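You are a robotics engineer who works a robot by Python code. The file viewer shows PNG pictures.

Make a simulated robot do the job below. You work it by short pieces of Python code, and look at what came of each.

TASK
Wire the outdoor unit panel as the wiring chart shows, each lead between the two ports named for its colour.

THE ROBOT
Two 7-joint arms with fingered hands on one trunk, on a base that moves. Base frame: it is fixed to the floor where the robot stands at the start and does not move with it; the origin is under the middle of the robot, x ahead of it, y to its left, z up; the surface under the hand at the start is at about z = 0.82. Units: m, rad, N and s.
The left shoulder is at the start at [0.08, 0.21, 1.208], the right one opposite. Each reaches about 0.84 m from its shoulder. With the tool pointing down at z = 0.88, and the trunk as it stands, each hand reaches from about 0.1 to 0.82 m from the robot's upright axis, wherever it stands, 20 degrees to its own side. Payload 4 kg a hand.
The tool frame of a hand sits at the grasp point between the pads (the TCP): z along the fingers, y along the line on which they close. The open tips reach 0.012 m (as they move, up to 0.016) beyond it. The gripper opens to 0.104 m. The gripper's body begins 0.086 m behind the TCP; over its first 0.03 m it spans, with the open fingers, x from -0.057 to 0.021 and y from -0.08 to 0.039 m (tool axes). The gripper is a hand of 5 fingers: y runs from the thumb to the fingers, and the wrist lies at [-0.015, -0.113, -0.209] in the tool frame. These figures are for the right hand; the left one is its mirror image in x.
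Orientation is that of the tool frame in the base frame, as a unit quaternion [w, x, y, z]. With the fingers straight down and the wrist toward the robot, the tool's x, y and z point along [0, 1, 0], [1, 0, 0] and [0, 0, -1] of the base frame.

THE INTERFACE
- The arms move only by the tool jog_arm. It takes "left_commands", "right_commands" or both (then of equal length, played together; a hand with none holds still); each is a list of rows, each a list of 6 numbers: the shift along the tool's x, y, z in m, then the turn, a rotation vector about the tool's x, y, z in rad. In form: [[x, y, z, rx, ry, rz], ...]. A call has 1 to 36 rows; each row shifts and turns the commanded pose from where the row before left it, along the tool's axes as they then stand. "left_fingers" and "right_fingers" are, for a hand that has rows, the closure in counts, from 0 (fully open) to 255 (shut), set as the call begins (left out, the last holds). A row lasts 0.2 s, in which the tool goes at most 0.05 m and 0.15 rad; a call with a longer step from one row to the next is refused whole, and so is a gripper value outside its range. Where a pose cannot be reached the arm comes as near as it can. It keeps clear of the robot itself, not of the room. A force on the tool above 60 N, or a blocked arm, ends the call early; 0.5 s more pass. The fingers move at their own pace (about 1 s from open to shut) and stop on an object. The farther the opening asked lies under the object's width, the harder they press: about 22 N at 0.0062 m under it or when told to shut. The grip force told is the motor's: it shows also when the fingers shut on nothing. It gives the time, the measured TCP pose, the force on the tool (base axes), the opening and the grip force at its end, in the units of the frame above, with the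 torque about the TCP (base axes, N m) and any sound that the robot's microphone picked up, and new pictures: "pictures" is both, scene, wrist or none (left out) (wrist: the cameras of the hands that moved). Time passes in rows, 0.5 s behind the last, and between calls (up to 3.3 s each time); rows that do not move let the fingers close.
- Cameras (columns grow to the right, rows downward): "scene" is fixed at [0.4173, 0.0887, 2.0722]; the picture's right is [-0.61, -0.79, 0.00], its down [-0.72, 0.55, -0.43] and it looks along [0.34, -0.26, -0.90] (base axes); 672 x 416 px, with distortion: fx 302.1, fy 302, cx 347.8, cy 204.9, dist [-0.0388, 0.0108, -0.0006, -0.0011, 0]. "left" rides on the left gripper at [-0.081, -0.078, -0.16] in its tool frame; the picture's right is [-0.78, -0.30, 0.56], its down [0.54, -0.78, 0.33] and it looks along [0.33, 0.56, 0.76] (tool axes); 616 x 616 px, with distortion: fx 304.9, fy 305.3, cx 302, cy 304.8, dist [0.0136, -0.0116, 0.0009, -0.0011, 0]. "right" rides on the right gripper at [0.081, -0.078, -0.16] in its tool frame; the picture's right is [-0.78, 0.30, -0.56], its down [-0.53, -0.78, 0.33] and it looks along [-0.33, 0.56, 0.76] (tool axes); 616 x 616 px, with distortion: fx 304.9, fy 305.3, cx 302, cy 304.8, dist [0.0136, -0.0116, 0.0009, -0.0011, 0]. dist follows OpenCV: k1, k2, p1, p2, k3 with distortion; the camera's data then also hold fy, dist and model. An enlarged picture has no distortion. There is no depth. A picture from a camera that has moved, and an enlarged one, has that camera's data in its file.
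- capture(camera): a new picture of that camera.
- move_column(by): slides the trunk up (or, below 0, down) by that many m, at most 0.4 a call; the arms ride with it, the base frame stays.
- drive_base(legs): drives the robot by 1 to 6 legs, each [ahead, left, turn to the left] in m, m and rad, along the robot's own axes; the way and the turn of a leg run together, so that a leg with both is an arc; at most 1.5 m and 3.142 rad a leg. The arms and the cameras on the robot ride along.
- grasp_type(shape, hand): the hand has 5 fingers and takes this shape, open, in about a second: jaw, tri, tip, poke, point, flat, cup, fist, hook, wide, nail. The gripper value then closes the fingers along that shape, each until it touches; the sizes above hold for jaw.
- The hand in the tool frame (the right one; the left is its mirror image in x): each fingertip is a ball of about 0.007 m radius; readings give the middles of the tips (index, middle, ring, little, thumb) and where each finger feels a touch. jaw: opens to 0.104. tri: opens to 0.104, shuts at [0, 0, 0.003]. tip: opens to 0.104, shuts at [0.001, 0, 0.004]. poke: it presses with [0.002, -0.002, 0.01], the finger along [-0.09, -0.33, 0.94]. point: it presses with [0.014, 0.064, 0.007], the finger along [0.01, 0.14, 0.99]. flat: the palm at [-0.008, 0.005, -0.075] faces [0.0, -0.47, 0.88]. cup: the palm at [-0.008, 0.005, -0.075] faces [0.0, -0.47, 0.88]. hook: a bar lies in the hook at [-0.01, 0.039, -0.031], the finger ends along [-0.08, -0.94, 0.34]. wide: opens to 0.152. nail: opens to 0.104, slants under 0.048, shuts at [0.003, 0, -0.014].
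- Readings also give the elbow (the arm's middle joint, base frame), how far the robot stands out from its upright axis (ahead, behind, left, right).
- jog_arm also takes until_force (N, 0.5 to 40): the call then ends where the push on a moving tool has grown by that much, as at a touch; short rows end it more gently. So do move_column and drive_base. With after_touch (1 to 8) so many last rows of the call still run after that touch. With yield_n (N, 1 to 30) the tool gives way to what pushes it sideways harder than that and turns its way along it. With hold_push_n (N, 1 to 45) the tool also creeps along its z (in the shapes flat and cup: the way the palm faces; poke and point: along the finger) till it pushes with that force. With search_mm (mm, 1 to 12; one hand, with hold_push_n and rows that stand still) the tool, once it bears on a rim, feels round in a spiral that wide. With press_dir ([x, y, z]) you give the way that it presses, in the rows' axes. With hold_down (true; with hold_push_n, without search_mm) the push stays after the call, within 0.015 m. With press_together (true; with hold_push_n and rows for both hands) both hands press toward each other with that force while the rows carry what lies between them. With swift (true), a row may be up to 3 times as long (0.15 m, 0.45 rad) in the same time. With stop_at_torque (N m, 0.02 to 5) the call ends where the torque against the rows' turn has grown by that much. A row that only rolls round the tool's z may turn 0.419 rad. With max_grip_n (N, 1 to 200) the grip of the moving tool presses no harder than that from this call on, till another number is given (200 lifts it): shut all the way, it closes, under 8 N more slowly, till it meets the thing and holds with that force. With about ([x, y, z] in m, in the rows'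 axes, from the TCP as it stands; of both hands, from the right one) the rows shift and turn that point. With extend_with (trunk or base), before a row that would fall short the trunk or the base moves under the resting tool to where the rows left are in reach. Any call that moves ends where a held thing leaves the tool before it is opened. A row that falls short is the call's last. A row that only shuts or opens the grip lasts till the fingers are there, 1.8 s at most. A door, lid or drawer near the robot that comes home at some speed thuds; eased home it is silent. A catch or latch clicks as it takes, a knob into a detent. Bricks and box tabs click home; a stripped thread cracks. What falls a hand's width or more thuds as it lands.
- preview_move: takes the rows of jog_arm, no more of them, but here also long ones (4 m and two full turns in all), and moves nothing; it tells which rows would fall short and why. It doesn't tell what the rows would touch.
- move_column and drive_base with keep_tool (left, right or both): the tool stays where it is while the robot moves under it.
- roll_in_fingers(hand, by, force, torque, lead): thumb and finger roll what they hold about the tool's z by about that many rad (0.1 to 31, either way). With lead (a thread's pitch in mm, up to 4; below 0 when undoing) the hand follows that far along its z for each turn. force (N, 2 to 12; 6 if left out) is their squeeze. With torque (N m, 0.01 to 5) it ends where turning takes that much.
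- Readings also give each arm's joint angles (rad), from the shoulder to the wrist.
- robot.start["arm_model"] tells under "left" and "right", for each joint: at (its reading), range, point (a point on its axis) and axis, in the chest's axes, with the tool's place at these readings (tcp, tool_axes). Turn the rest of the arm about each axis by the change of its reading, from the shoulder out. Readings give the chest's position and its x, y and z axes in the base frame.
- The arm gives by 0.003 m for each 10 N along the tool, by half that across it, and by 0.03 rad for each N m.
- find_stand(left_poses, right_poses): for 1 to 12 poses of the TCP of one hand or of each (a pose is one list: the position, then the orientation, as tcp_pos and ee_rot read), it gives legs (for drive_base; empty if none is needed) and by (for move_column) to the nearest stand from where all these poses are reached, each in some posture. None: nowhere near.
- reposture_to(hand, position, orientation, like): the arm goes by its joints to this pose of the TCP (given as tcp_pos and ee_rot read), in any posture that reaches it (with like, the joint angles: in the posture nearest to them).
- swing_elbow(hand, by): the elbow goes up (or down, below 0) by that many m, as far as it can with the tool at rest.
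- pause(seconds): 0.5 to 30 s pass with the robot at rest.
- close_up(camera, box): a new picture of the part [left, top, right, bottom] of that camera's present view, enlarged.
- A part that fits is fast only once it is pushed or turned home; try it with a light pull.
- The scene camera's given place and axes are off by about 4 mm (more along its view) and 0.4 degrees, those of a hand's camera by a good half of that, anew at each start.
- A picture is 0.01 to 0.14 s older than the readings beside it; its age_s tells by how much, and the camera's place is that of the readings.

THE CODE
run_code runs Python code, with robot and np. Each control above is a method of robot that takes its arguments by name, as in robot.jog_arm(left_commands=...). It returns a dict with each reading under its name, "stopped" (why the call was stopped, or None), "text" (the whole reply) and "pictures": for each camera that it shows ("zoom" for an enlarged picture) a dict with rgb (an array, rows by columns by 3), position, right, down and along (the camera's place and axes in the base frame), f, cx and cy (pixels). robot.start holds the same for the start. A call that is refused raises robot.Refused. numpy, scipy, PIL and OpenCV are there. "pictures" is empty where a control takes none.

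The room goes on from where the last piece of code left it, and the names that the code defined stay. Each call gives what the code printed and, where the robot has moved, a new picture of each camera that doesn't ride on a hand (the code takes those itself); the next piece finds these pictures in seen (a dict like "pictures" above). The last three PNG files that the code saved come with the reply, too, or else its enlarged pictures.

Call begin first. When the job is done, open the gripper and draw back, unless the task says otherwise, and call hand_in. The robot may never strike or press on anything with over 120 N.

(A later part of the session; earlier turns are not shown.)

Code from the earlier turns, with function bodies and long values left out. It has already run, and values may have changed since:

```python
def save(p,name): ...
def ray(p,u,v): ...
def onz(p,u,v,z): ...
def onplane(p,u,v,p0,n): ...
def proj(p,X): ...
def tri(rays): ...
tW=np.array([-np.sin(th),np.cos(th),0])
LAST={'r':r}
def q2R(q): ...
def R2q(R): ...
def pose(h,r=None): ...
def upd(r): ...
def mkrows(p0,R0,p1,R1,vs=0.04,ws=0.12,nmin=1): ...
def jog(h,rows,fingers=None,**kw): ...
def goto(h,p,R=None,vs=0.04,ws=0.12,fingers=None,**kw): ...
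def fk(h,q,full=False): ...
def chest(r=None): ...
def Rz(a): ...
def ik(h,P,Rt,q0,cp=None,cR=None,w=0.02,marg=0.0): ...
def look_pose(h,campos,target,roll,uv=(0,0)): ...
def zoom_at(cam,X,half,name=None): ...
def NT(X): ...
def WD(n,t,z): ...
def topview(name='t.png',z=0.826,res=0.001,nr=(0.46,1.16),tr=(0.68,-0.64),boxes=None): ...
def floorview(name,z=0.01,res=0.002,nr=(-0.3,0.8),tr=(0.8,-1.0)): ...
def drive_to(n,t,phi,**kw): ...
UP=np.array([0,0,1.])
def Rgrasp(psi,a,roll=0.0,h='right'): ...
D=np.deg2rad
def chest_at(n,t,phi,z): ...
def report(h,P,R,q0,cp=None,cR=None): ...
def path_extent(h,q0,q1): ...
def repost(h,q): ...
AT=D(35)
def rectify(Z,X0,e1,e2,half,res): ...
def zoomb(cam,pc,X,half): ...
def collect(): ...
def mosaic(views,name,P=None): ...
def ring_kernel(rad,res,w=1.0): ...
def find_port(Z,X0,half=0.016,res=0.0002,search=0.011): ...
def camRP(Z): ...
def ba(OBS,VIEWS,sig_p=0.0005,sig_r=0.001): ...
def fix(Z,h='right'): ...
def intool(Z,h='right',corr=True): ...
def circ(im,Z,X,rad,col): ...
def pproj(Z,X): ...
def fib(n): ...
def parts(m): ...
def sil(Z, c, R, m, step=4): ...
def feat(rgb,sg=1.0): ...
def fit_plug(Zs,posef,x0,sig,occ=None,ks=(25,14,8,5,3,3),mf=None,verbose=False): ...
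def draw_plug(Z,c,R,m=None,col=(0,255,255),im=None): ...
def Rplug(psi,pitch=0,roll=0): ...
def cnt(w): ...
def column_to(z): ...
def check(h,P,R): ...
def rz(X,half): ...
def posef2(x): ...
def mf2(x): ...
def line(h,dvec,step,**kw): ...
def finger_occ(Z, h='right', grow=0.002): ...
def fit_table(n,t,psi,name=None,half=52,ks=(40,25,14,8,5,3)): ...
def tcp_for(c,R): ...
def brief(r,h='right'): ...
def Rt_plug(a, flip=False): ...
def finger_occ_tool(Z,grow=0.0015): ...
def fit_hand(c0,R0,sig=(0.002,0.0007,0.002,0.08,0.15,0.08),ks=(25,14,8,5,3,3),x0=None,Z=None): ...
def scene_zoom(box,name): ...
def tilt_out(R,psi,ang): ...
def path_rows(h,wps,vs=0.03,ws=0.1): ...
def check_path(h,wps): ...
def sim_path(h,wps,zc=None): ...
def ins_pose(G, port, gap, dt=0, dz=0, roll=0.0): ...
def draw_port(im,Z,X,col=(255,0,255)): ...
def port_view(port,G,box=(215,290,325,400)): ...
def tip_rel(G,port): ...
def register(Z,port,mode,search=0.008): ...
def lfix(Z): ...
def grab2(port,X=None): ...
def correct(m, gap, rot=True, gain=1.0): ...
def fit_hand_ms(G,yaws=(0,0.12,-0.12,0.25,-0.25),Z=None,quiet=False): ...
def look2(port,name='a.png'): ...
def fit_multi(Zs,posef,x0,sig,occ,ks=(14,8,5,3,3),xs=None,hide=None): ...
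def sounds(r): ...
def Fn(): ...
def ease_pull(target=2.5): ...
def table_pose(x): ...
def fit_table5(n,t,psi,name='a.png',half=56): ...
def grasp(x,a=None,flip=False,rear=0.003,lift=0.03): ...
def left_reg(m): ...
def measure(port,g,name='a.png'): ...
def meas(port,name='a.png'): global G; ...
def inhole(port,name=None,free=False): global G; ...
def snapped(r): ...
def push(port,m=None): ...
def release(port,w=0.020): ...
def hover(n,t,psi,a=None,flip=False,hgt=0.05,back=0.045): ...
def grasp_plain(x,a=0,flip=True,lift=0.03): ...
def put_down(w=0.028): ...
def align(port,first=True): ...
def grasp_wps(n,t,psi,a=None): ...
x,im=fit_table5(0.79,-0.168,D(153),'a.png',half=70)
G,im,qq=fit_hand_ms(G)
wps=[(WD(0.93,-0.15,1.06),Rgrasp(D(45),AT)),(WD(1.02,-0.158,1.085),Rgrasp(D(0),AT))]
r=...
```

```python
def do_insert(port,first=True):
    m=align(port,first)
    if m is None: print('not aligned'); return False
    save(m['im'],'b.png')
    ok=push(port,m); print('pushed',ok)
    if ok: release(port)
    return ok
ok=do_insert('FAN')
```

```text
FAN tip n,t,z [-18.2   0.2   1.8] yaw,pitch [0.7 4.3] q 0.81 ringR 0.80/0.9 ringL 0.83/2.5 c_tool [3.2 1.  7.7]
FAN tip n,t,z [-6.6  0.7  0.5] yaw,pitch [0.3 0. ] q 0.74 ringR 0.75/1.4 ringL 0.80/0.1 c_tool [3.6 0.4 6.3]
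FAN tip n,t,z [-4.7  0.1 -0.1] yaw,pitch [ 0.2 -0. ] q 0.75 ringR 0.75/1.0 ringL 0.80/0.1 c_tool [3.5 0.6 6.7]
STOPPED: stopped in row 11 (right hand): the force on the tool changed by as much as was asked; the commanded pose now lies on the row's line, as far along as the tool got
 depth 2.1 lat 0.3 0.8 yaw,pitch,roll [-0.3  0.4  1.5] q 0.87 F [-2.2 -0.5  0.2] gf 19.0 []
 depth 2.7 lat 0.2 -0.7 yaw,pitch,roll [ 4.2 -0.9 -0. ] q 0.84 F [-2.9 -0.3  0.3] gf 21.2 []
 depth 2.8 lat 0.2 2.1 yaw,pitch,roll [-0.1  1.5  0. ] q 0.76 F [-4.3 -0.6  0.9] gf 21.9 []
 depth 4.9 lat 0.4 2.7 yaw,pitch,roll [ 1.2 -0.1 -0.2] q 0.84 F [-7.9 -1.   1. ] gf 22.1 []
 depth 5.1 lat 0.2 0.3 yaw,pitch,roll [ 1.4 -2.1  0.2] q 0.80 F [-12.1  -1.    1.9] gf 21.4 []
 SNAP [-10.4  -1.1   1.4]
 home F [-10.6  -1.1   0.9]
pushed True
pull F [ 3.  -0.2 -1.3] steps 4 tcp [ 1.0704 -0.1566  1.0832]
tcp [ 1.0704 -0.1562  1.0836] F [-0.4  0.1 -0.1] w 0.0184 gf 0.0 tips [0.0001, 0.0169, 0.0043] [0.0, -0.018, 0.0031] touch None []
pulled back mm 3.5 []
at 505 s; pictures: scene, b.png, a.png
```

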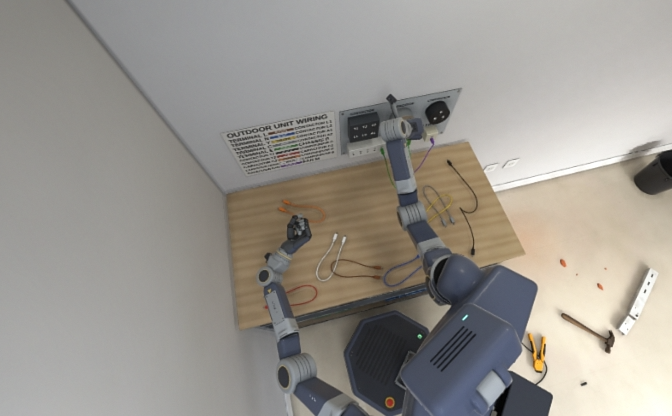

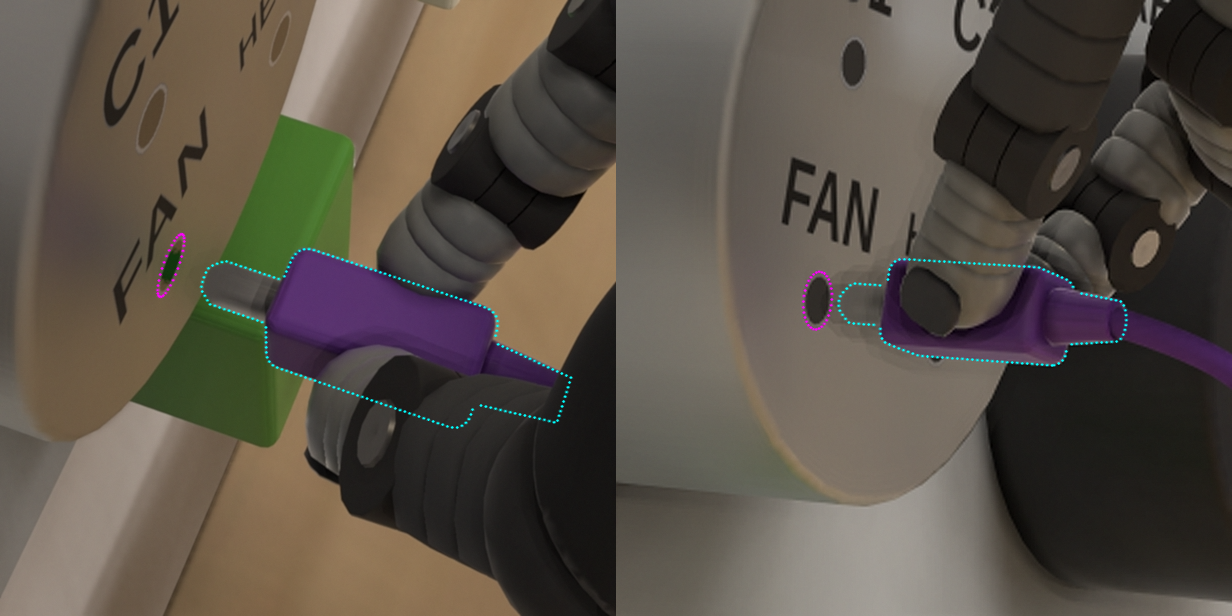

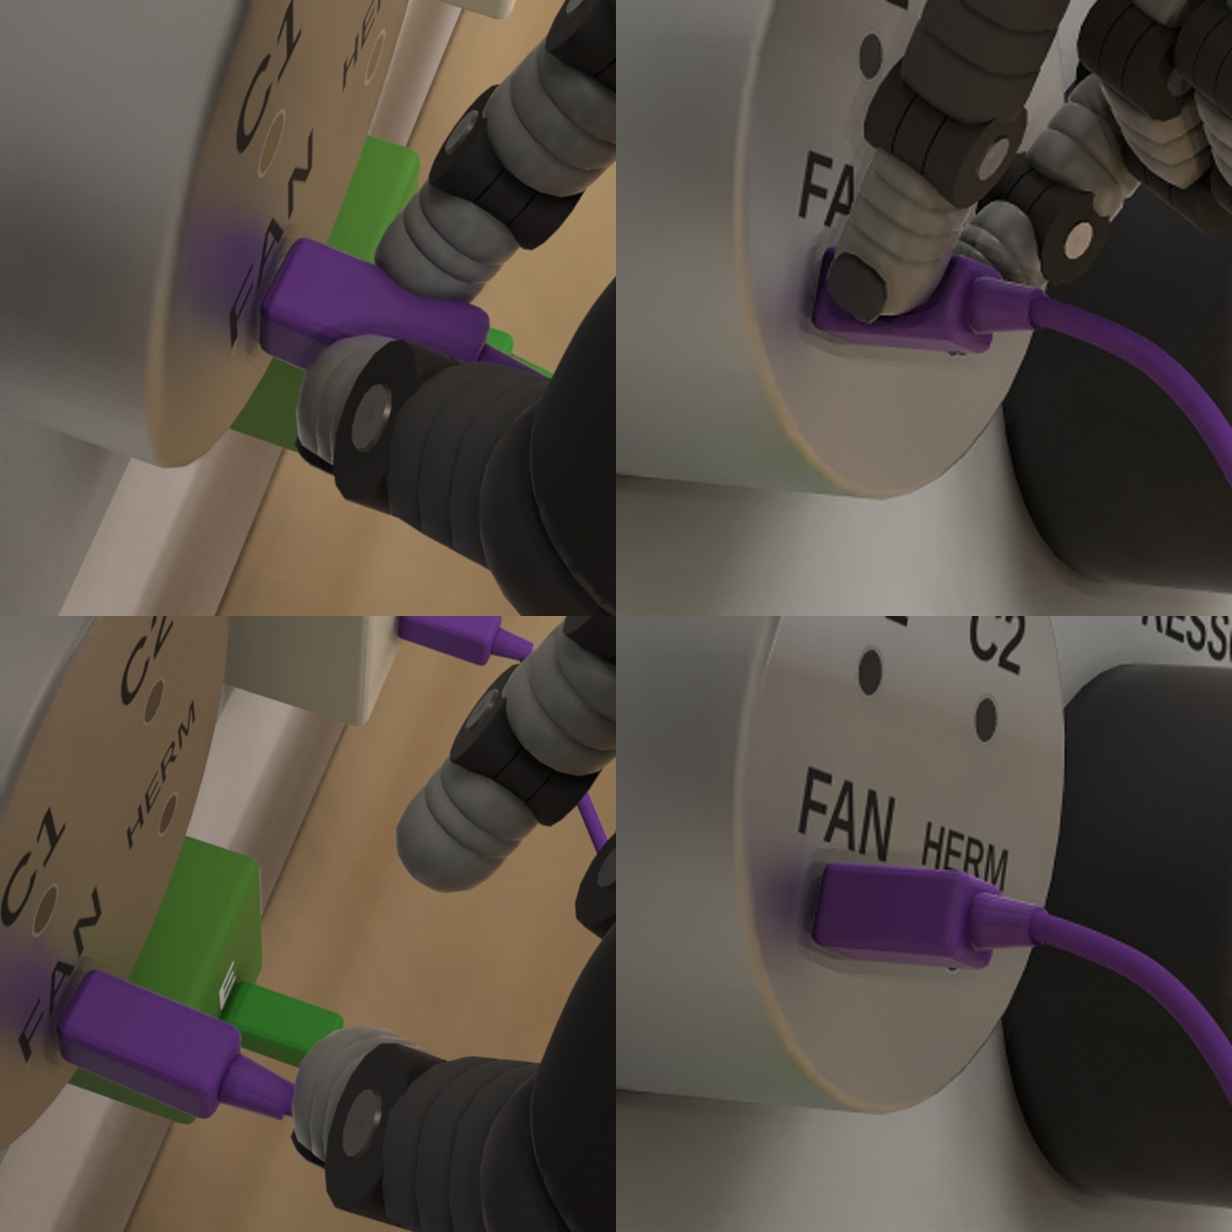

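```python
r=goto('right',WD(0.95,-0.15,1.15),Rgrasp(D(20),D(40)))
cp,cR=chest(); pL,RL=pose('left'); OBS_REL=(cR.T@(pL-cp),cR.T@RL); print(NT(pL),cp)
for tgt in [WD(0.50,0.36,1.25),WD(0.45,0.33,1.20),WD(0.5,0.38,1.35)]:
    print('to',NT(tgt)); sim_path('left',[(pL+(tgt-pL)*s,RL) for s in (0.25,0.5,0.75,1.0)])
print('white')
for a in (0,35):
  for zc in (1.3,1.42):
    Rg=Rgrasp(D(-32),D(a)); print(a,zc); sim_path('right',[(WD(0.76,0.1,0.95),Rgrasp(D(10),D(a))),(WD(0.762,0.158,0.832),Rg)],zc)
```

```text
[0.8072 0.3102 1.1184] [ 0.2268 -0.0555  1.2479]
to [0.5  0.36 1.25]
[ 0.2   0.92 -1.07  1.09 -0.58  0.9  -0.83] 0.0 0.0 [0.25 0.45 1.06] [0.55 0.46 1.09]
[ 0.51  0.88 -1.19  1.43 -0.65  0.86 -0.66] 0.0 0.0 [0.18 0.46 1.05] [0.47 0.47 1.12]
[ 0.8   0.88 -1.27  1.7  -0.67  0.89 -0.51] 0.0 0.0 [0.11 0.47 1.05] [0.39 0.49 1.16]
[ 1.07  0.9  -1.28  1.89 -0.64  0.98 -0.38] 0.0 0.0 [0.05 0.46 1.06] [0.32 0.5  1.19]
to [0.45 0.33 1.2 ]
[ 0.24  0.87 -1.09  1.14 -0.6   0.89 -0.85] 0.0 0.0 [0.23 0.44 1.05] [0.53 0.45 1.08]
[ 0.61  0.78 -1.27  1.52 -0.7   0.86 -0.69] 0.0 0.0 [0.15 0.45 1.03] [0.44 0.46 1.1 ]
[ 1.    0.75 -1.44  1.81 -0.74  0.93 -0.57] 0.0 0.0 [0.07 0.43 1.03] [0.35 0.46 1.12]
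[ 1.42  0.77 -1.57  2.03 -0.68  1.07 -0.49] 0.0 0.0 [-0.01  0.4   1.03] [0.27 0.47 1.14]
to [0.5  0.38 1.35]
[ 0.22  0.97 -1.07  1.12 -0.58  0.88 -0.78] 0.0 0.0 [0.25 0.46 1.07] [0.55 0.47 1.12]
[ 0.51  1.   -1.16  1.46 -0.61  0.83 -0.55] 0.0 0.0 [0.18 0.49 1.08] [0.47 0.48 1.17]
[ 0.76  1.08 -1.16  1.7  -0.59  0.84 -0.36] 0.0 0.0 [0.12 0.5  1.1 ] [0.39 0.5  1.23]
[ 0.97  1.17 -1.05  1.83 -0.49  0.92 -0.19] 0.0 0.0 [0.07 0.51 1.12] [0.32 0.52 1.29]
white
0 1.3
[-0.43  0.59  0.72  1.47 -1.09 -2.01  1.58] 0.0 0.0 [0.47 0.09 1.04] [0.73 0.21 1.16]
[-0.2   0.86  0.92  0.66 -1.   -1.89  2.58] 0.0 0.0 [0.54 0.14 1.1 ] [0.81 0.26 1.04]
0 1.42
[ 0.29  0.4  -0.34  1.21 -0.41 -1.95  2.11] 0.0 0.0 [ 0.52 -0.01  1.14] [0.73 0.21 1.16]
[ 0.1   0.89 -0.06  0.03 -0.13 -1.5   2.89] 0.009 0.052 [0.6  0.09 1.22] [0.8  0.25 1.05]
35 1.3
[ 0.37  0.16 -0.58  1.75 -0.82 -1.92  2.31] 0.0 0.0 [ 0.47 -0.05  1.  ] [0.61 0.19 1.11]
[-0.55  0.83  1.23  0.73 -1.54 -1.68  3.  ] 0.005 0.046 [0.47 0.16 1.09] [0.71 0.31 1.  ]
35 1.42
[ 0.4   0.08 -0.59  1.42 -0.8  -1.63  2.6 ] 0.0 0.0 [ 0.44 -0.06  1.12] [0.61 0.19 1.11]
[-0.45  0.76  1.38  0.56 -1.56 -1.37  3.  ] 0.027 0.229 [0.48 0.14 1.2 ] [0.7  0.27 1.04]
at 507 s; pictures: scene
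```

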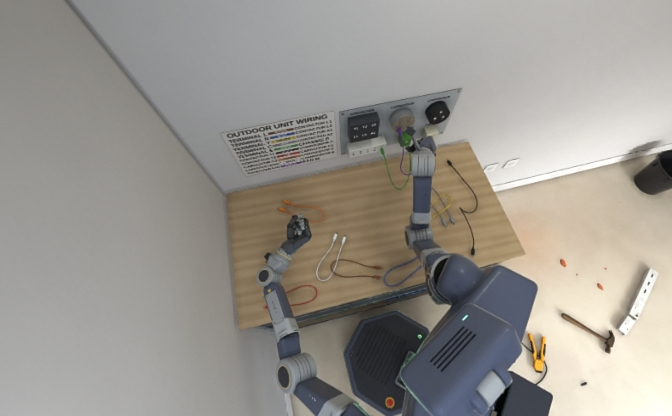

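```python
PARK_REL=(cR.T@(WD(0.45,0.33,1.20)-cp),OBS_REL[1])
def left_to(rel,dz=0.0,dt=0.0):
    cp,cR=chest(); P=cp+cR@rel[0]+UP*dz+tW*dt; R=cR@rel[1]
    if not check('left',P,R): return False
    p0,R0=pose('left'); rows=mkrows(p0,R0,P,R,0.03,0.1)
    for i in range(0,len(rows),4):
        r=jog('left',rows[i:i+4]); e=NT(r['left_elbow'])
        if e[1]>0.53 or r['stopped']: print('left elbow',e,'halt'); return False
    print('left at',NT(pose('left')[0]).round(3),'elbow',e.round(2),r['left_joint angles']); return True
left_to(PARK_REL)
for zc in (1.3,1.42):
    print(zc); sim_path('right',[(WD(0.78,0.05,1.0),Rgrasp(D(100),0)),(WD(0.762,0.158,0.832),Rgrasp(D(148),0)),(WD(0.85,0.1,1.27),tilt_out(Rgrasp(D(150),0),D(20),D(35))),(WD(0.9,0.12,1.0),Rgrasp(D(200),0)),(WD(0.97,0.2,0.832),Rgrasp(D(215),0)),(WD(0.92,0.25,0.832),Rgrasp(D(225),0))],zc)
```

```text
left at [0.451 0.331 1.2  ] elbow [0.   0.38 1.02] [1.422, 0.7, -1.532, 2.032, -0.756, 1.121, -0.433]
1.3
[ 0.85  0.19 -0.37  2.09 -0.03 -1.63  0.14] 0.0 0.0 [ 0.47 -0.06  1.  ] [0.67 0.02 1.21]
[ 0.82  0.09 -0.43  1.56  0.43 -1.12 -0.69] 0.0 0.0 [ 0.44 -0.06  1.  ] [0.71 0.05 1.04]
[ 0.93  0.93 -0.2   1.99  0.8  -1.7  -0.47] 0.0 0.0 [ 0.66 -0.09  1.1 ] [ 0.71 -0.04  1.4 ]
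[ 0.79  1.01 -0.35  0.82  0.96 -1.8  -1.51] 0.0 0.0 [ 0.68 -0.06  1.12] [0.95 0.02 1.21]
[ 0.52  1.15 -0.35  0.03  0.96 -1.23 -2.09] 0.039 0.22 [0.69 0.01 1.16] [0.96 0.1  1.07]
[ 0.41  1.15 -0.36  0.03  0.95 -1.29 -2.14] 0.033 0.189 [0.68 0.04 1.16] [0.94 0.16 1.06]
1.42
[ 0.73 -0.06 -0.21  1.86 -0.08 -1.16  0.1 ] 0.0 0.0 [ 0.39 -0.06  1.12] [0.67 0.02 1.21]
[ 0.69  0.11 -0.31  1.13  0.56 -0.76 -0.92] 0.0 0.0 [ 0.45 -0.06  1.12] [0.71 0.05 1.04]
[ 0.91  0.47 -0.19  2.05  0.71 -1.44 -0.76] 0.0 0.0 [ 0.55 -0.07  1.14] [ 0.71 -0.04  1.4 ]
[ 0.73  0.93 -0.27  0.55  0.85 -1.57 -1.76] 0.0 0.001 [ 0.66 -0.05  1.22] [0.95 0.02 1.21]
[ 0.5   0.97 -0.23  0.03  0.88 -0.96 -2.22] 0.071 0.339 [0.66 0.01 1.24] [0.91 0.09 1.09]
[ 0.39  0.97 -0.24  0.03  0.87 -1.01 -2.26] 0.064 0.313 [0.65 0.03 1.23] [0.89 0.14 1.09]
at 512 s; pictures: scene
```

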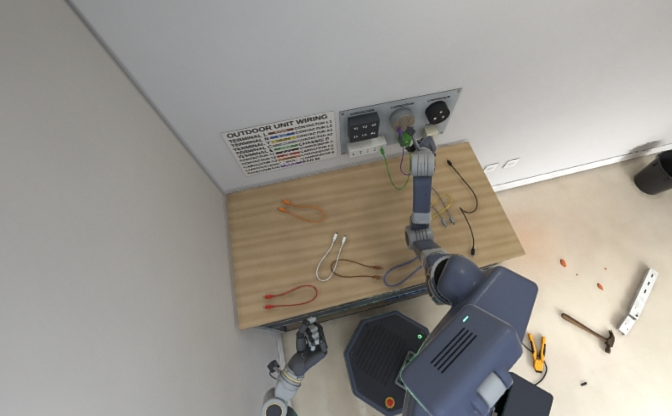

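```python
r=goto('right',WD(0.85,-0.05,1.05),Rgrasp(D(90),D(20)))
column_to(1.34)
r=goto('right',WD(0.76,0.12,0.95),Rgrasp(D(148),0))
hover(0.765,0.16,D(-32),a=0,flip=True)
x,im=fit_table5(0.765,0.16,D(-32),'b.png')
ok=grasp_plain(x); print(ok)
if ok:
    r=goto('right',WD(0.76,0.19,0.95),Rgrasp(D(148),0),vs=0.012)
    r=goto('right',WD(0.76,0.22,1.03),Rgrasp(D(148),0),vs=0.010); brief(r)
    scene_zoom([270,190,430,320],'c.png')
```

```text
q [0.866, 0.159, -0.429, 1.525, 0.48, -1.166, -0.726] elbow [ 0.46 -0.07  1.04]
flat fit [0.7649 0.1619] -32.9 q 0.95 | free [0.7647 0.1618] [-32.4  -1.3  -1.5] q 0.94
STOPPED: stopped in row 8 (right hand): the force on the tool changed by as much as was asked; the commanded pose now lies on the row's line, as far along as the tool got
tcp [0.7658 0.162  0.833 ] F [-0.8  0.3  0.8] w 0.0245 gf 0.2 tips [0.0002, 0.0197, 0.0043] [0.0002, -0.0212, 0.0025] touch [[0.0031, 0.0223, 0.013], None, None, None, None] []
tcp [0.7656 0.161  0.8623] F [0.2 0.2 0.8] w 0.0048 gf 21.3 tips [0.0015, 0.01, 0.0038] [0.0002, -0.0122, 0.002] touch [[0.0009, 0.0044, 0.004], None, None, None, [0.0001, -0.0063, 0.0034]] []
True
tcp [0.76   0.2194 1.0299] F [-0.1  0.4  0.4] w 0.0048 gf 22.3 tips [0.001, 0.0085, 0.0044] [0.0011, -0.0118, 0.0024] touch [[0.0009, 0.0051, 0.0042], None, None, None, [0.0007, -0.0072, 0.0034]] []
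at 532 s; pictures: scene, b.png, a.png, c.png
```

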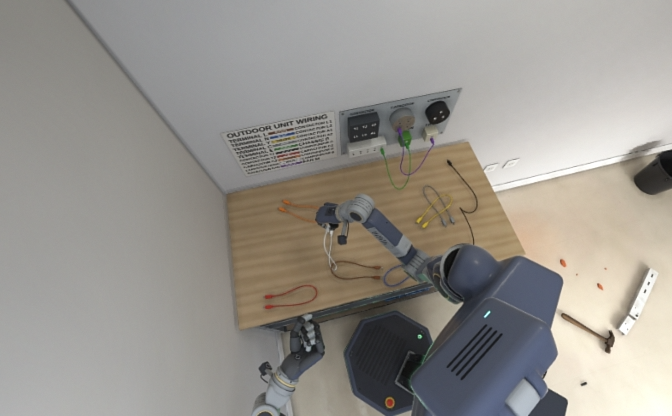

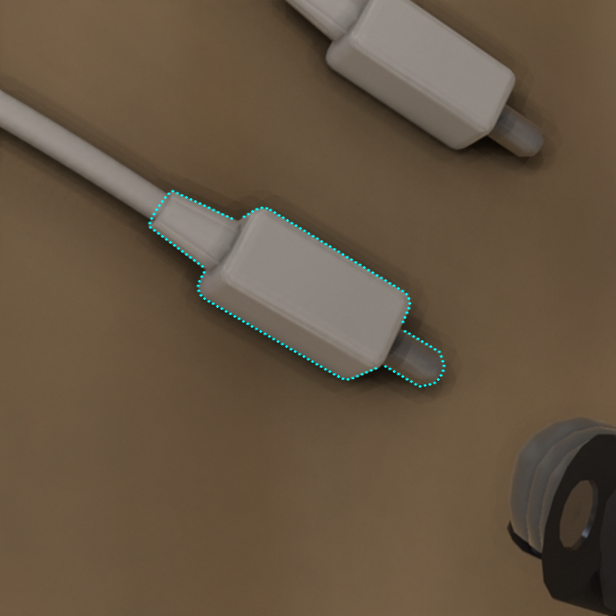

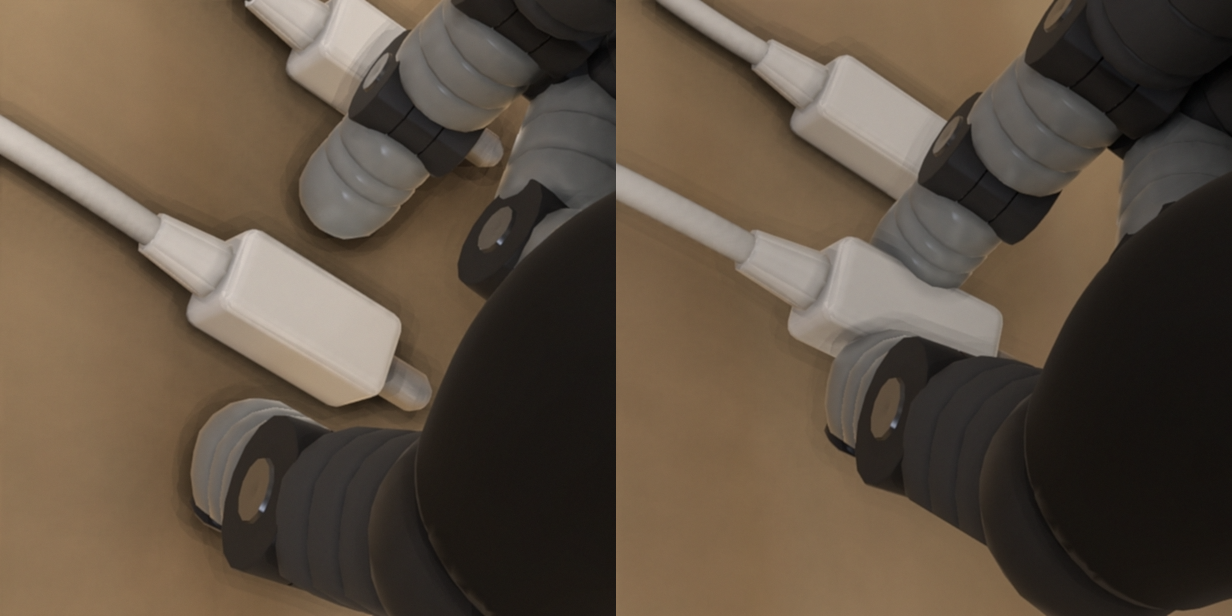

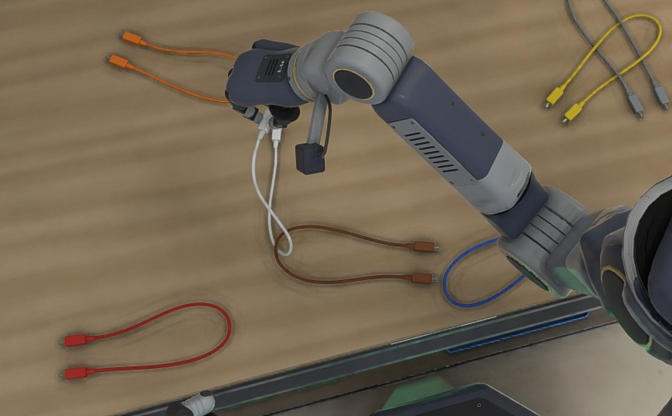

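```python
r=goto('right',WD(0.73,0.12,1.05),Rgrasp(D(125),0),vs=0.008,ws=0.04); brief(r)
Z1=scene_zoom([280,190,440,320],'a.png')
r=upd(robot.move_column(by=0.08))
r=goto('right',WD(0.73,0.04,1.13),tilt_out(Rgrasp(D(110),0),D(15),D(15)),vs=0.008,ws=0.04); brief(r); print(r['right_joint angles'])
Z2=scene_zoom([280,190,440,320],'b.png')
save(robot.capture(camera='right')['pictures']['right'],'c.png')
```

```text
tcp [0.7311 0.1188 1.0488] F [-0.1 -0.5  0. ] w 0.005 gf 21.7 tips [0.0015, 0.0077, 0.004] [0.0011, -0.0118, 0.0024] touch [[0.0013, 0.0048, 0.0042], None, None, None, [0.0013, -0.0069, 0.002]] []
tcp [0.7302 0.0405 1.1285] F [ 0.1 -0.6  0.4] w 0.0056 gf 21.7 tips [0.0021, 0.0072, 0.0037] [0.0012, -0.0132, 0.0034] touch [[0.0022, 0.0038, 0.0029], None, None, None, [0.0014, -0.0085, 0.0032]] []
[0.916, -0.279, -0.253, 2.374, 0.127, -1.215, -0.26]
at 543 s; pictures: scene, a.png, b.png, c.png
```

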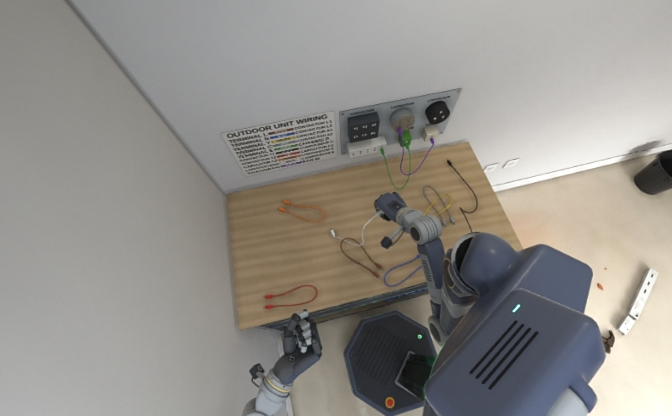

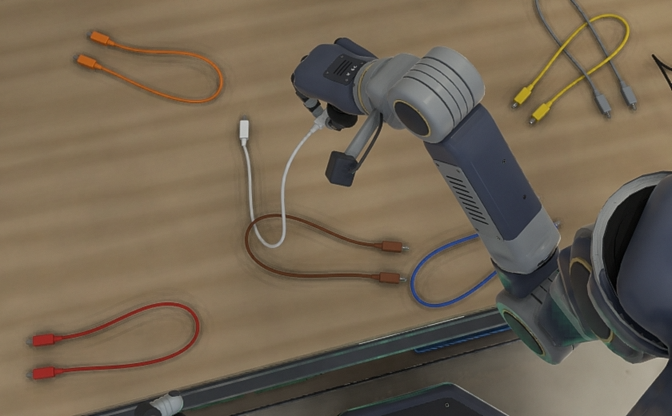

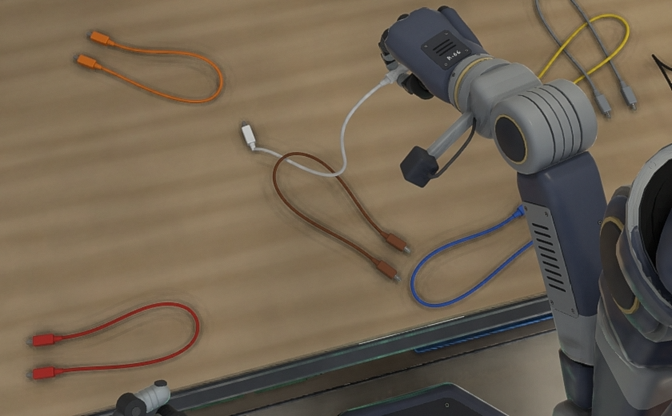

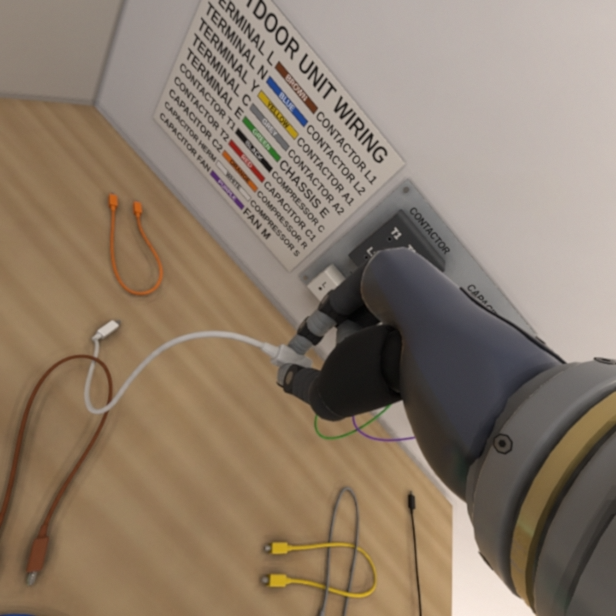

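```python
Rw_=tilt_out(Rgrasp(D(100),0),D(0),D(25))
r=goto('right',WD(0.78,-0.04,1.15),Rw_,vs=0.008,ws=0.04); brief(r); print(sounds(r))
Z1=scene_zoom([290,180,450,310],'a.png')
r=goto('right',WD(0.81,-0.09,1.18),Rw_,vs=0.008,ws=0.04); brief(r); print(r['right_joint angles'],sounds(r))
Z2=scene_zoom([290,180,450,310],'b.png')
save(robot.capture(camera='right')['pictures']['right'],'c.png')
```

```text
tcp [ 0.7811 -0.0409  1.1497] F [-0.2 -0.1 -0.5] w 0.0056 gf 22.1 tips [0.0021, 0.0072, 0.0037] [0.0012, -0.0132, 0.0034] touch [[0.0019, 0.004, 0.0046], None, None, None, [0.0004, -0.0078, 0.0026]] []
[]
tcp [ 0.8092 -0.0896  1.1785] F [-0.4 -0.7 -0.5] w 0.0056 gf 21.4 tips [0.001, 0.0075, 0.0038] [0.0017, -0.0131, 0.003] touch [[0.0013, 0.0036, 0.0039], None, None, None, [0.0027, -0.0084, 0.0029]] []
[1.098, 0.019, 0.063, 2.248, 0.449, -1.276, -0.471] []
at 549 s; pictures: scene, a.png, b.png, c.png
```

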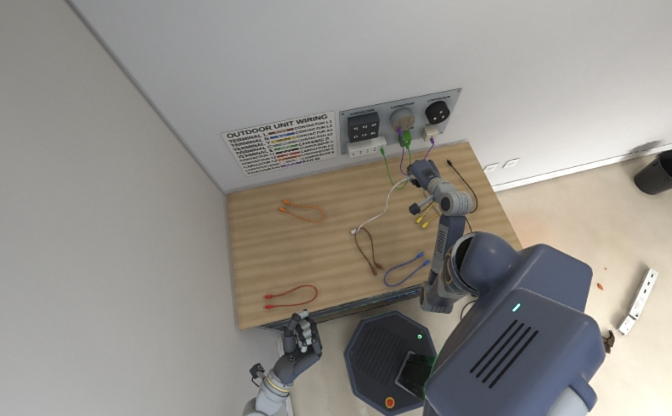

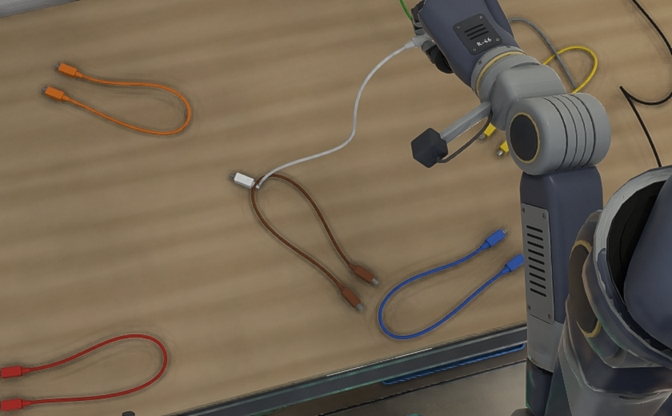

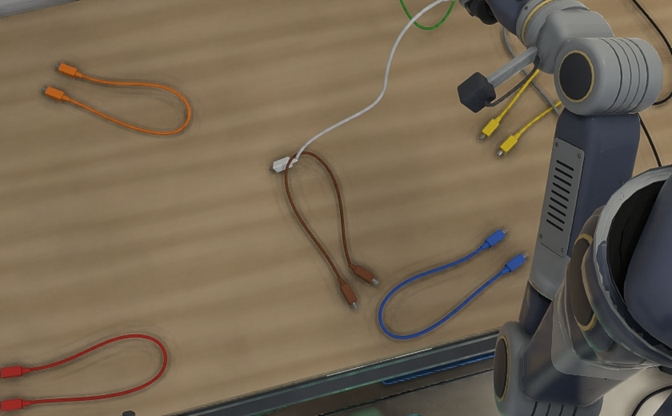

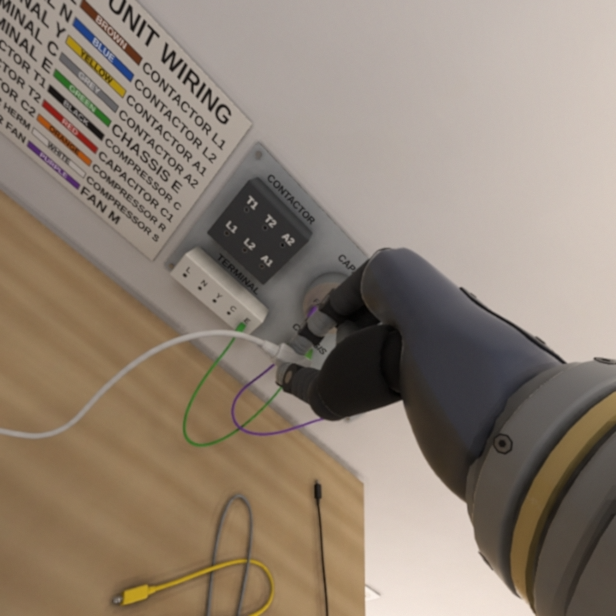

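```python
Rw_=tilt_out(Rgrasp(D(110),0),D(10),D(35))
r=goto('right',WD(0.78,0.02,1.22),Rw_,vs=0.008,ws=0.04); print(sounds(r),r['right_joint angles'])
Z1=scene_zoom([300,170,440,300],'a.png')
r=goto('right',WD(0.76,0.03,1.27),Rw_,vs=0.005,ws=0.04); print(r['right_joint angles'],sounds(r))
Z2=scene_zoom([300,170,440,300],'b.png')
save(robot.capture(camera='right')['pictures']['right'],'c.png')
```

```text
[] [0.972, -0.185, -0.183, 2.433, 0.295, -1.033, -0.379]
goto err 0.0188 0.007
[0.944, -0.084, -0.216, 2.524, 0.215, -1.203, -0.267] []
at 557 s; pictures: scene, a.png, b.png, c.png
```

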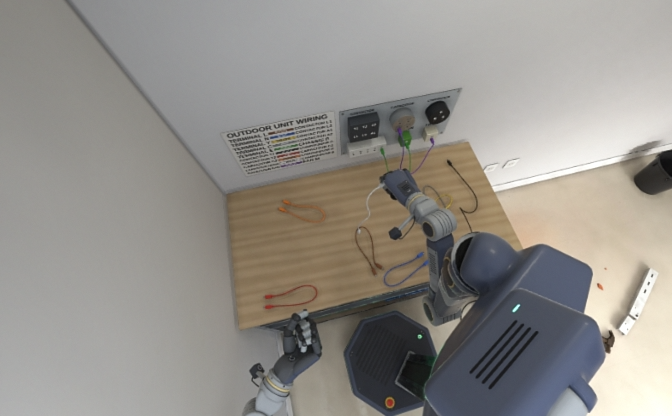

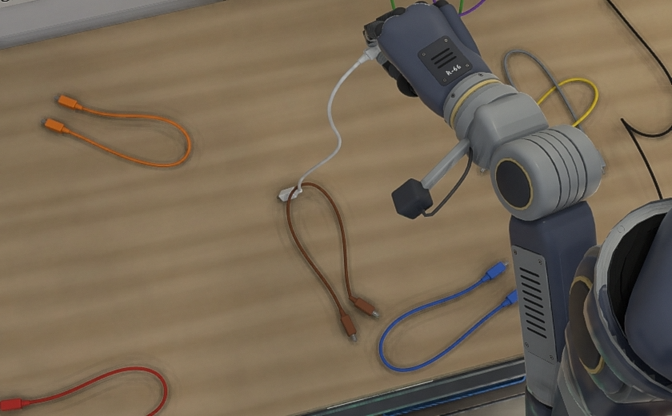

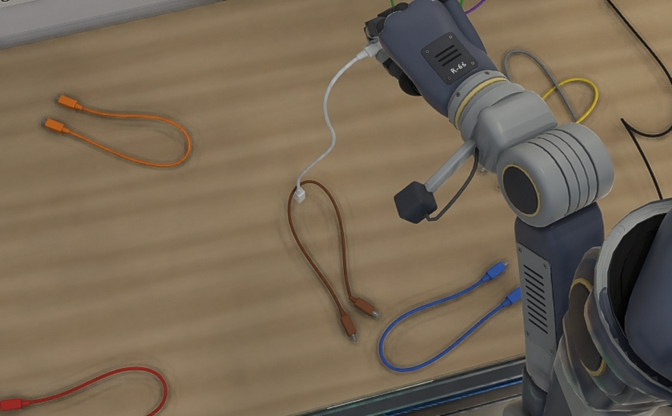

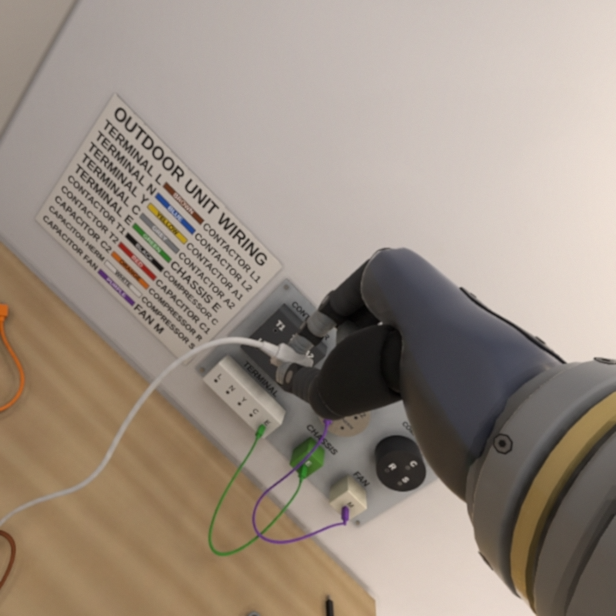

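```python
Rw_=tilt_out(Rgrasp(D(110),0),D(10),D(30))
r=goto('right',WD(0.80,0.04,1.31),Rw_,vs=0.006,ws=0.04); print(r['right_joint angles'],sounds(r))
r=goto('right',WD(0.88,0.02,1.31),Rw_,vs=0.008,ws=0.04); upd(robot.pause(seconds=1))
Z2=scene_zoom([300,160,440,290],'b.png')
```

```text
[0.869, 0.501, -0.218, 2.398, 0.209, -1.712, -0.035] []
at 566 s; pictures: scene, b.png
```

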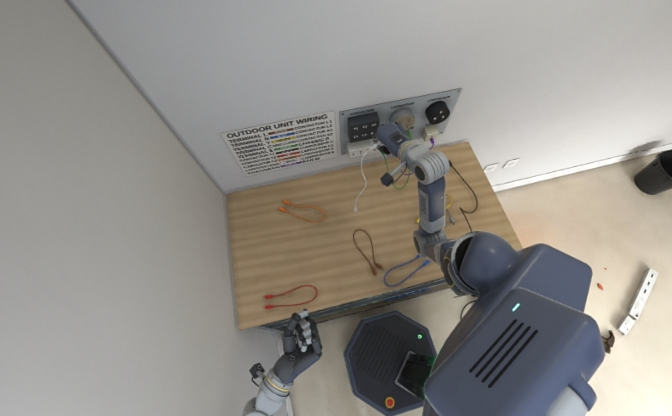

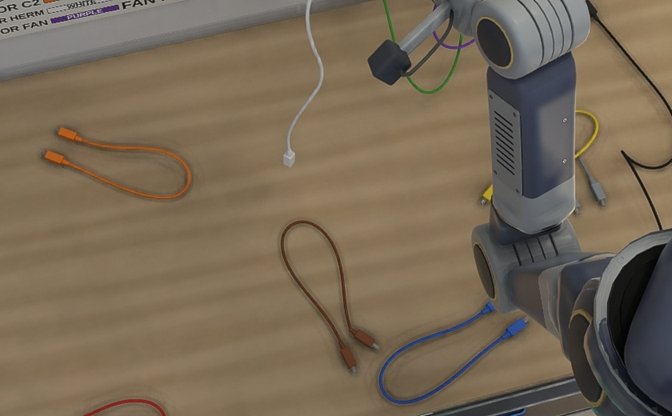

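```python
wA=[(WD(0.80,0.05,1.27),tilt_out(Rgrasp(D(70),0),D(15),D(25))),(WD(0.76,-0.02,1.17),tilt_out(Rgrasp(D(75),0),D(5),D(20))),(WD(0.74,-0.09,1.07),tilt_out(Rgrasp(D(110),0),D(0),D(10))),(WD(0.76,-0.10,1.0),Rgrasp(D(150),0))]
wB=[(WD(0.81,-0.03,0.92),Rgrasp(D(190),0)),(WD(0.865,0.06,0.85),Rgrasp(D(218),0))]
sim_path('right',wA); print(check_path('right',wA)); sim_path('right',wA[-1:]+wB,1.30)
```

```text
[ 0.6   0.45 -0.37  2.29 -0.49 -1.84  0.69] 0.0 0.0 [ 0.54 -0.04  1.14] [0.61 0.05 1.42]
[ 0.71 -0.14 -0.18  2.4  -0.37 -1.33  0.46] 0.0 0.0 [ 0.37 -0.06  1.12] [ 0.58 -0.01  1.33]
[ 0.96 -0.19  0.27  2.14  0.56 -1.31 -0.75] 0.0 0.0 [ 0.36 -0.04  1.13] [ 0.6  -0.14  1.26]
[ 1.08  0.2   0.23  1.62  0.61 -1.76 -1.43] 0.0 0.0 [ 0.47 -0.06  1.12] [ 0.72 -0.21  1.21]
True
[ 1.43  0.39 -0.18  1.82  0.81 -2.01 -1.08] 0.0 0.0 [ 0.51 -0.11  1.02] [ 0.72 -0.21  1.21]
[ 1.23  0.57 -0.36  1.29  0.86 -1.92 -1.62] 0.0 0.0 [ 0.56 -0.12  1.04] [ 0.84 -0.14  1.13]
[ 0.84  0.9  -0.43  0.51  0.9  -1.7  -2.1 ] 0.0 0.0 [ 0.65 -0.07  1.1 ] [ 0.95 -0.02  1.06]
at 568 s; pictures: scene
```

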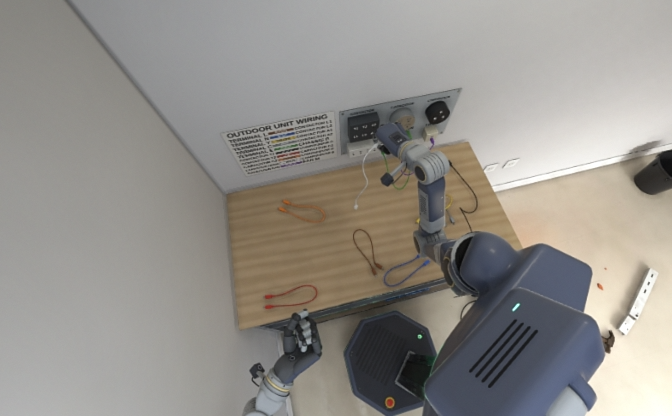

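```python
r=jog('right',path_rows('right',wA,0.012,0.06)); print(r['right_joint angles'])
r=jog('right',path_rows('right',[(WD(0.81,-0.03,0.93),Rgrasp(D(185),0)),(WD(0.84,0.025,0.925),Rgrasp(D(205),0))],0.012,0.06)); print(r['right_joint angles'])
r=upd(robot.move_column(by=-0.06)); 
r=upd(robot.move_column(by=-0.05,keep_tool='right'))
if check('right',*wB[1]):
    r=goto('right',*wB[1],vs=0.012,ws=0.06); print(r['right_joint angles'])
    Z2=scene_zoom([310,170,450,300],'b.png')
    put_down()
    r=goto('right',WD(0.86,-0.06,1.0),Rgrasp(D(110),D(20)))
T=topview('t.png',nr=(0.48,1.16),tr=(0.44,-0.6))
```

```text
[0.941, 0.204, 0.41, 1.623, 0.581, -1.792, -1.466]
[0.806, 0.667, 0.075, 0.728, 0.515, -1.707, -2.077]
[0.726, 0.867, 0.007, 0.499, 0.52, -1.742, -2.187]
STOPPED: stopped in row 7 (right hand): the force on the tool changed by as much as was asked; the commanded pose now lies on the row's line, as far along as the tool got
tcp [0.8662 0.0604 0.8344] F [-0.5  1.1  1.3] w 0.005 gf 21.6 tips [0.001, 0.0075, 0.0038] [0.0018, -0.0118, 0.0035] touch [[0.0005, 0.0042, 0.0039], None, None, None, [0.0003, -0.0077, 0.0023]] []
at 597 s; pictures: scene, b.png, t.png
```

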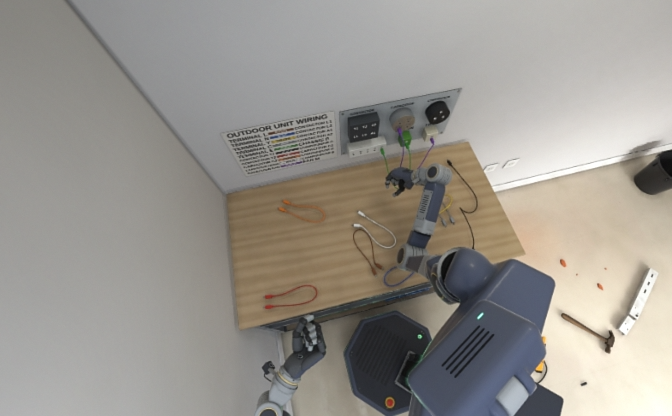

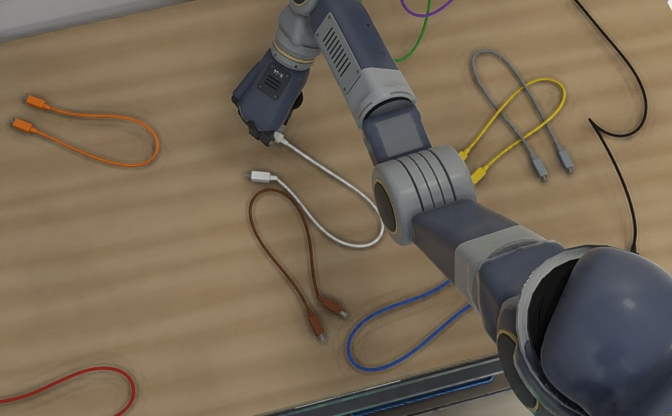

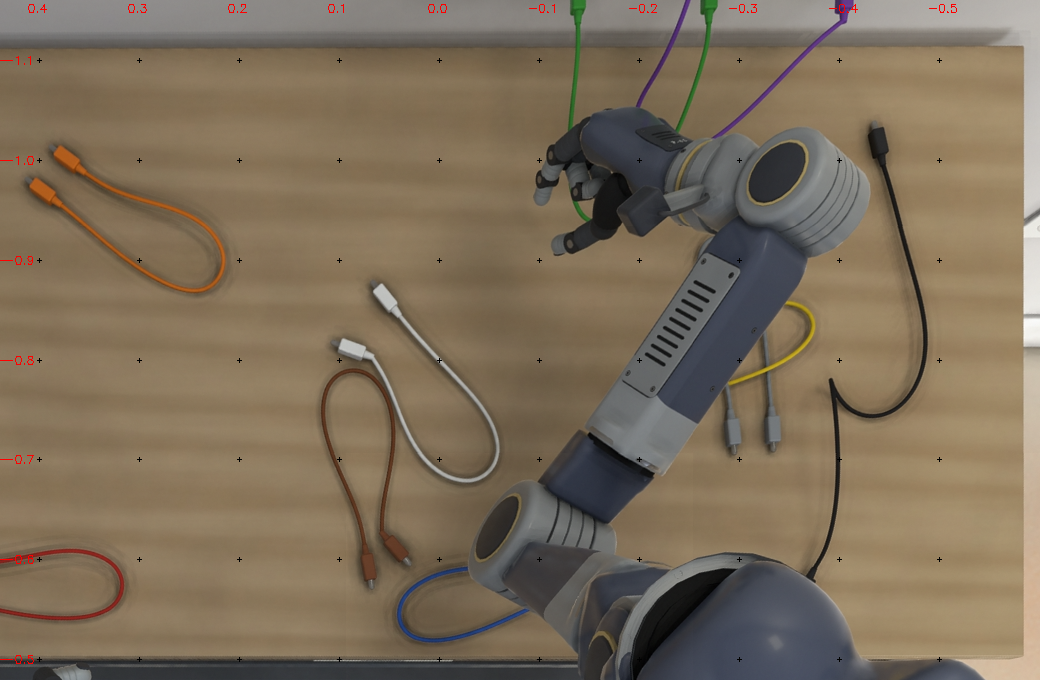

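```python
r=goto('right',WD(0.83,0.02,0.95),Rgrasp(D(38),AT))
hover(0.867,0.058,D(38))
x,im=fit_table5(0.867,0.058,D(38),'b.png')
G=grasp(x)
if G is not None:
    wps=[(WD(0.87,0.07,1.0),Rgrasp(D(38),D(40))),(WD(0.90,0.05,1.13),Rgrasp(D(35),D(45))),(WD(0.97,-0.08,1.14),Rgrasp(D(15),D(40))),(WD(1.01,-0.194,1.125),Rgrasp(0,AT))]
    sim_path('right',wps)
    if check_path('right',wps): r=jog('right',path_rows('right',wps,0.012,0.06)); print(r['right_joint angles'])
    T=topview('t.png',nr=(0.62,1.16),tr=(0.44,-0.6))
```

```text
q [0.15, -0.14, 0.229, 1.724, -0.586, -0.948, 1.735] elbow [ 0.38 -0.09  1.02]
flat fit [0.8664 0.0572] 38.9 q 0.65 | free [0.8658 0.0567] [ 38.4  -1.1 -11.2] q 0.83
STOPPED: stopped in row 8 (right hand): the force on the tool changed by as much as was asked; the commanded pose now lies on the row's line, as far along as the tool got
tcp [0.8609 0.0529 0.8317] F [1.  0.5 1.8] w 0.027 gf 0.0 tips [-0.0001, 0.0197, 0.0042] [-0.0009, -0.0206, 0.002] touch [[-0.0055, 0.0208, 0.0107], None, None, None, [-0.0058, -0.0218, 0.0114]] []
plug in tool before closing [ 3.4 -0.6  9.4] dpsi 0.2 q 0.55
tcp [0.8613 0.0537 0.8608] F [-0.3  0.2 -0.3] w 0.0063 gf 9.8 tips [0.0005, 0.0091, 0.0033] [0.0007, -0.0132, 0.0024] touch [[0.0018, 0.0048, 0.0043], None, None, None, [0.0012, -0.0078, 0.0038]] []
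hand: c [ 2.9  0.4 10.3] roll,pitch(dn),yaw [1.8 3.7 1. ] q 0.87
[ 0.14  0.12  0.22  1.87 -0.54 -1.23  1.55] 0.0 0.0 [ 0.44 -0.04  1.01] [0.68 0.07 1.15]
[ 0.22  0.45  0.24  1.98 -0.52 -1.49  1.32] 0.0 0.0 [0.52 0.01 1.03] [0.7  0.05 1.27]
[ 0.45  0.7   0.3   1.67 -0.68 -1.5   1.32] 0.0 0.0 [0.6  0.01 1.07] [ 0.8  -0.01  1.29]
[ 0.65  0.88  0.33  1.33 -0.8  -1.44  1.41] 0.0 0.0 [ 0.65 -0.02  1.11] [ 0.88 -0.08  1.29]
[0.616, 0.89, 0.391, 1.351, -0.829, -1.429, 1.375]
at 621 s; pictures: scene, b.png, a.png, t.png
```

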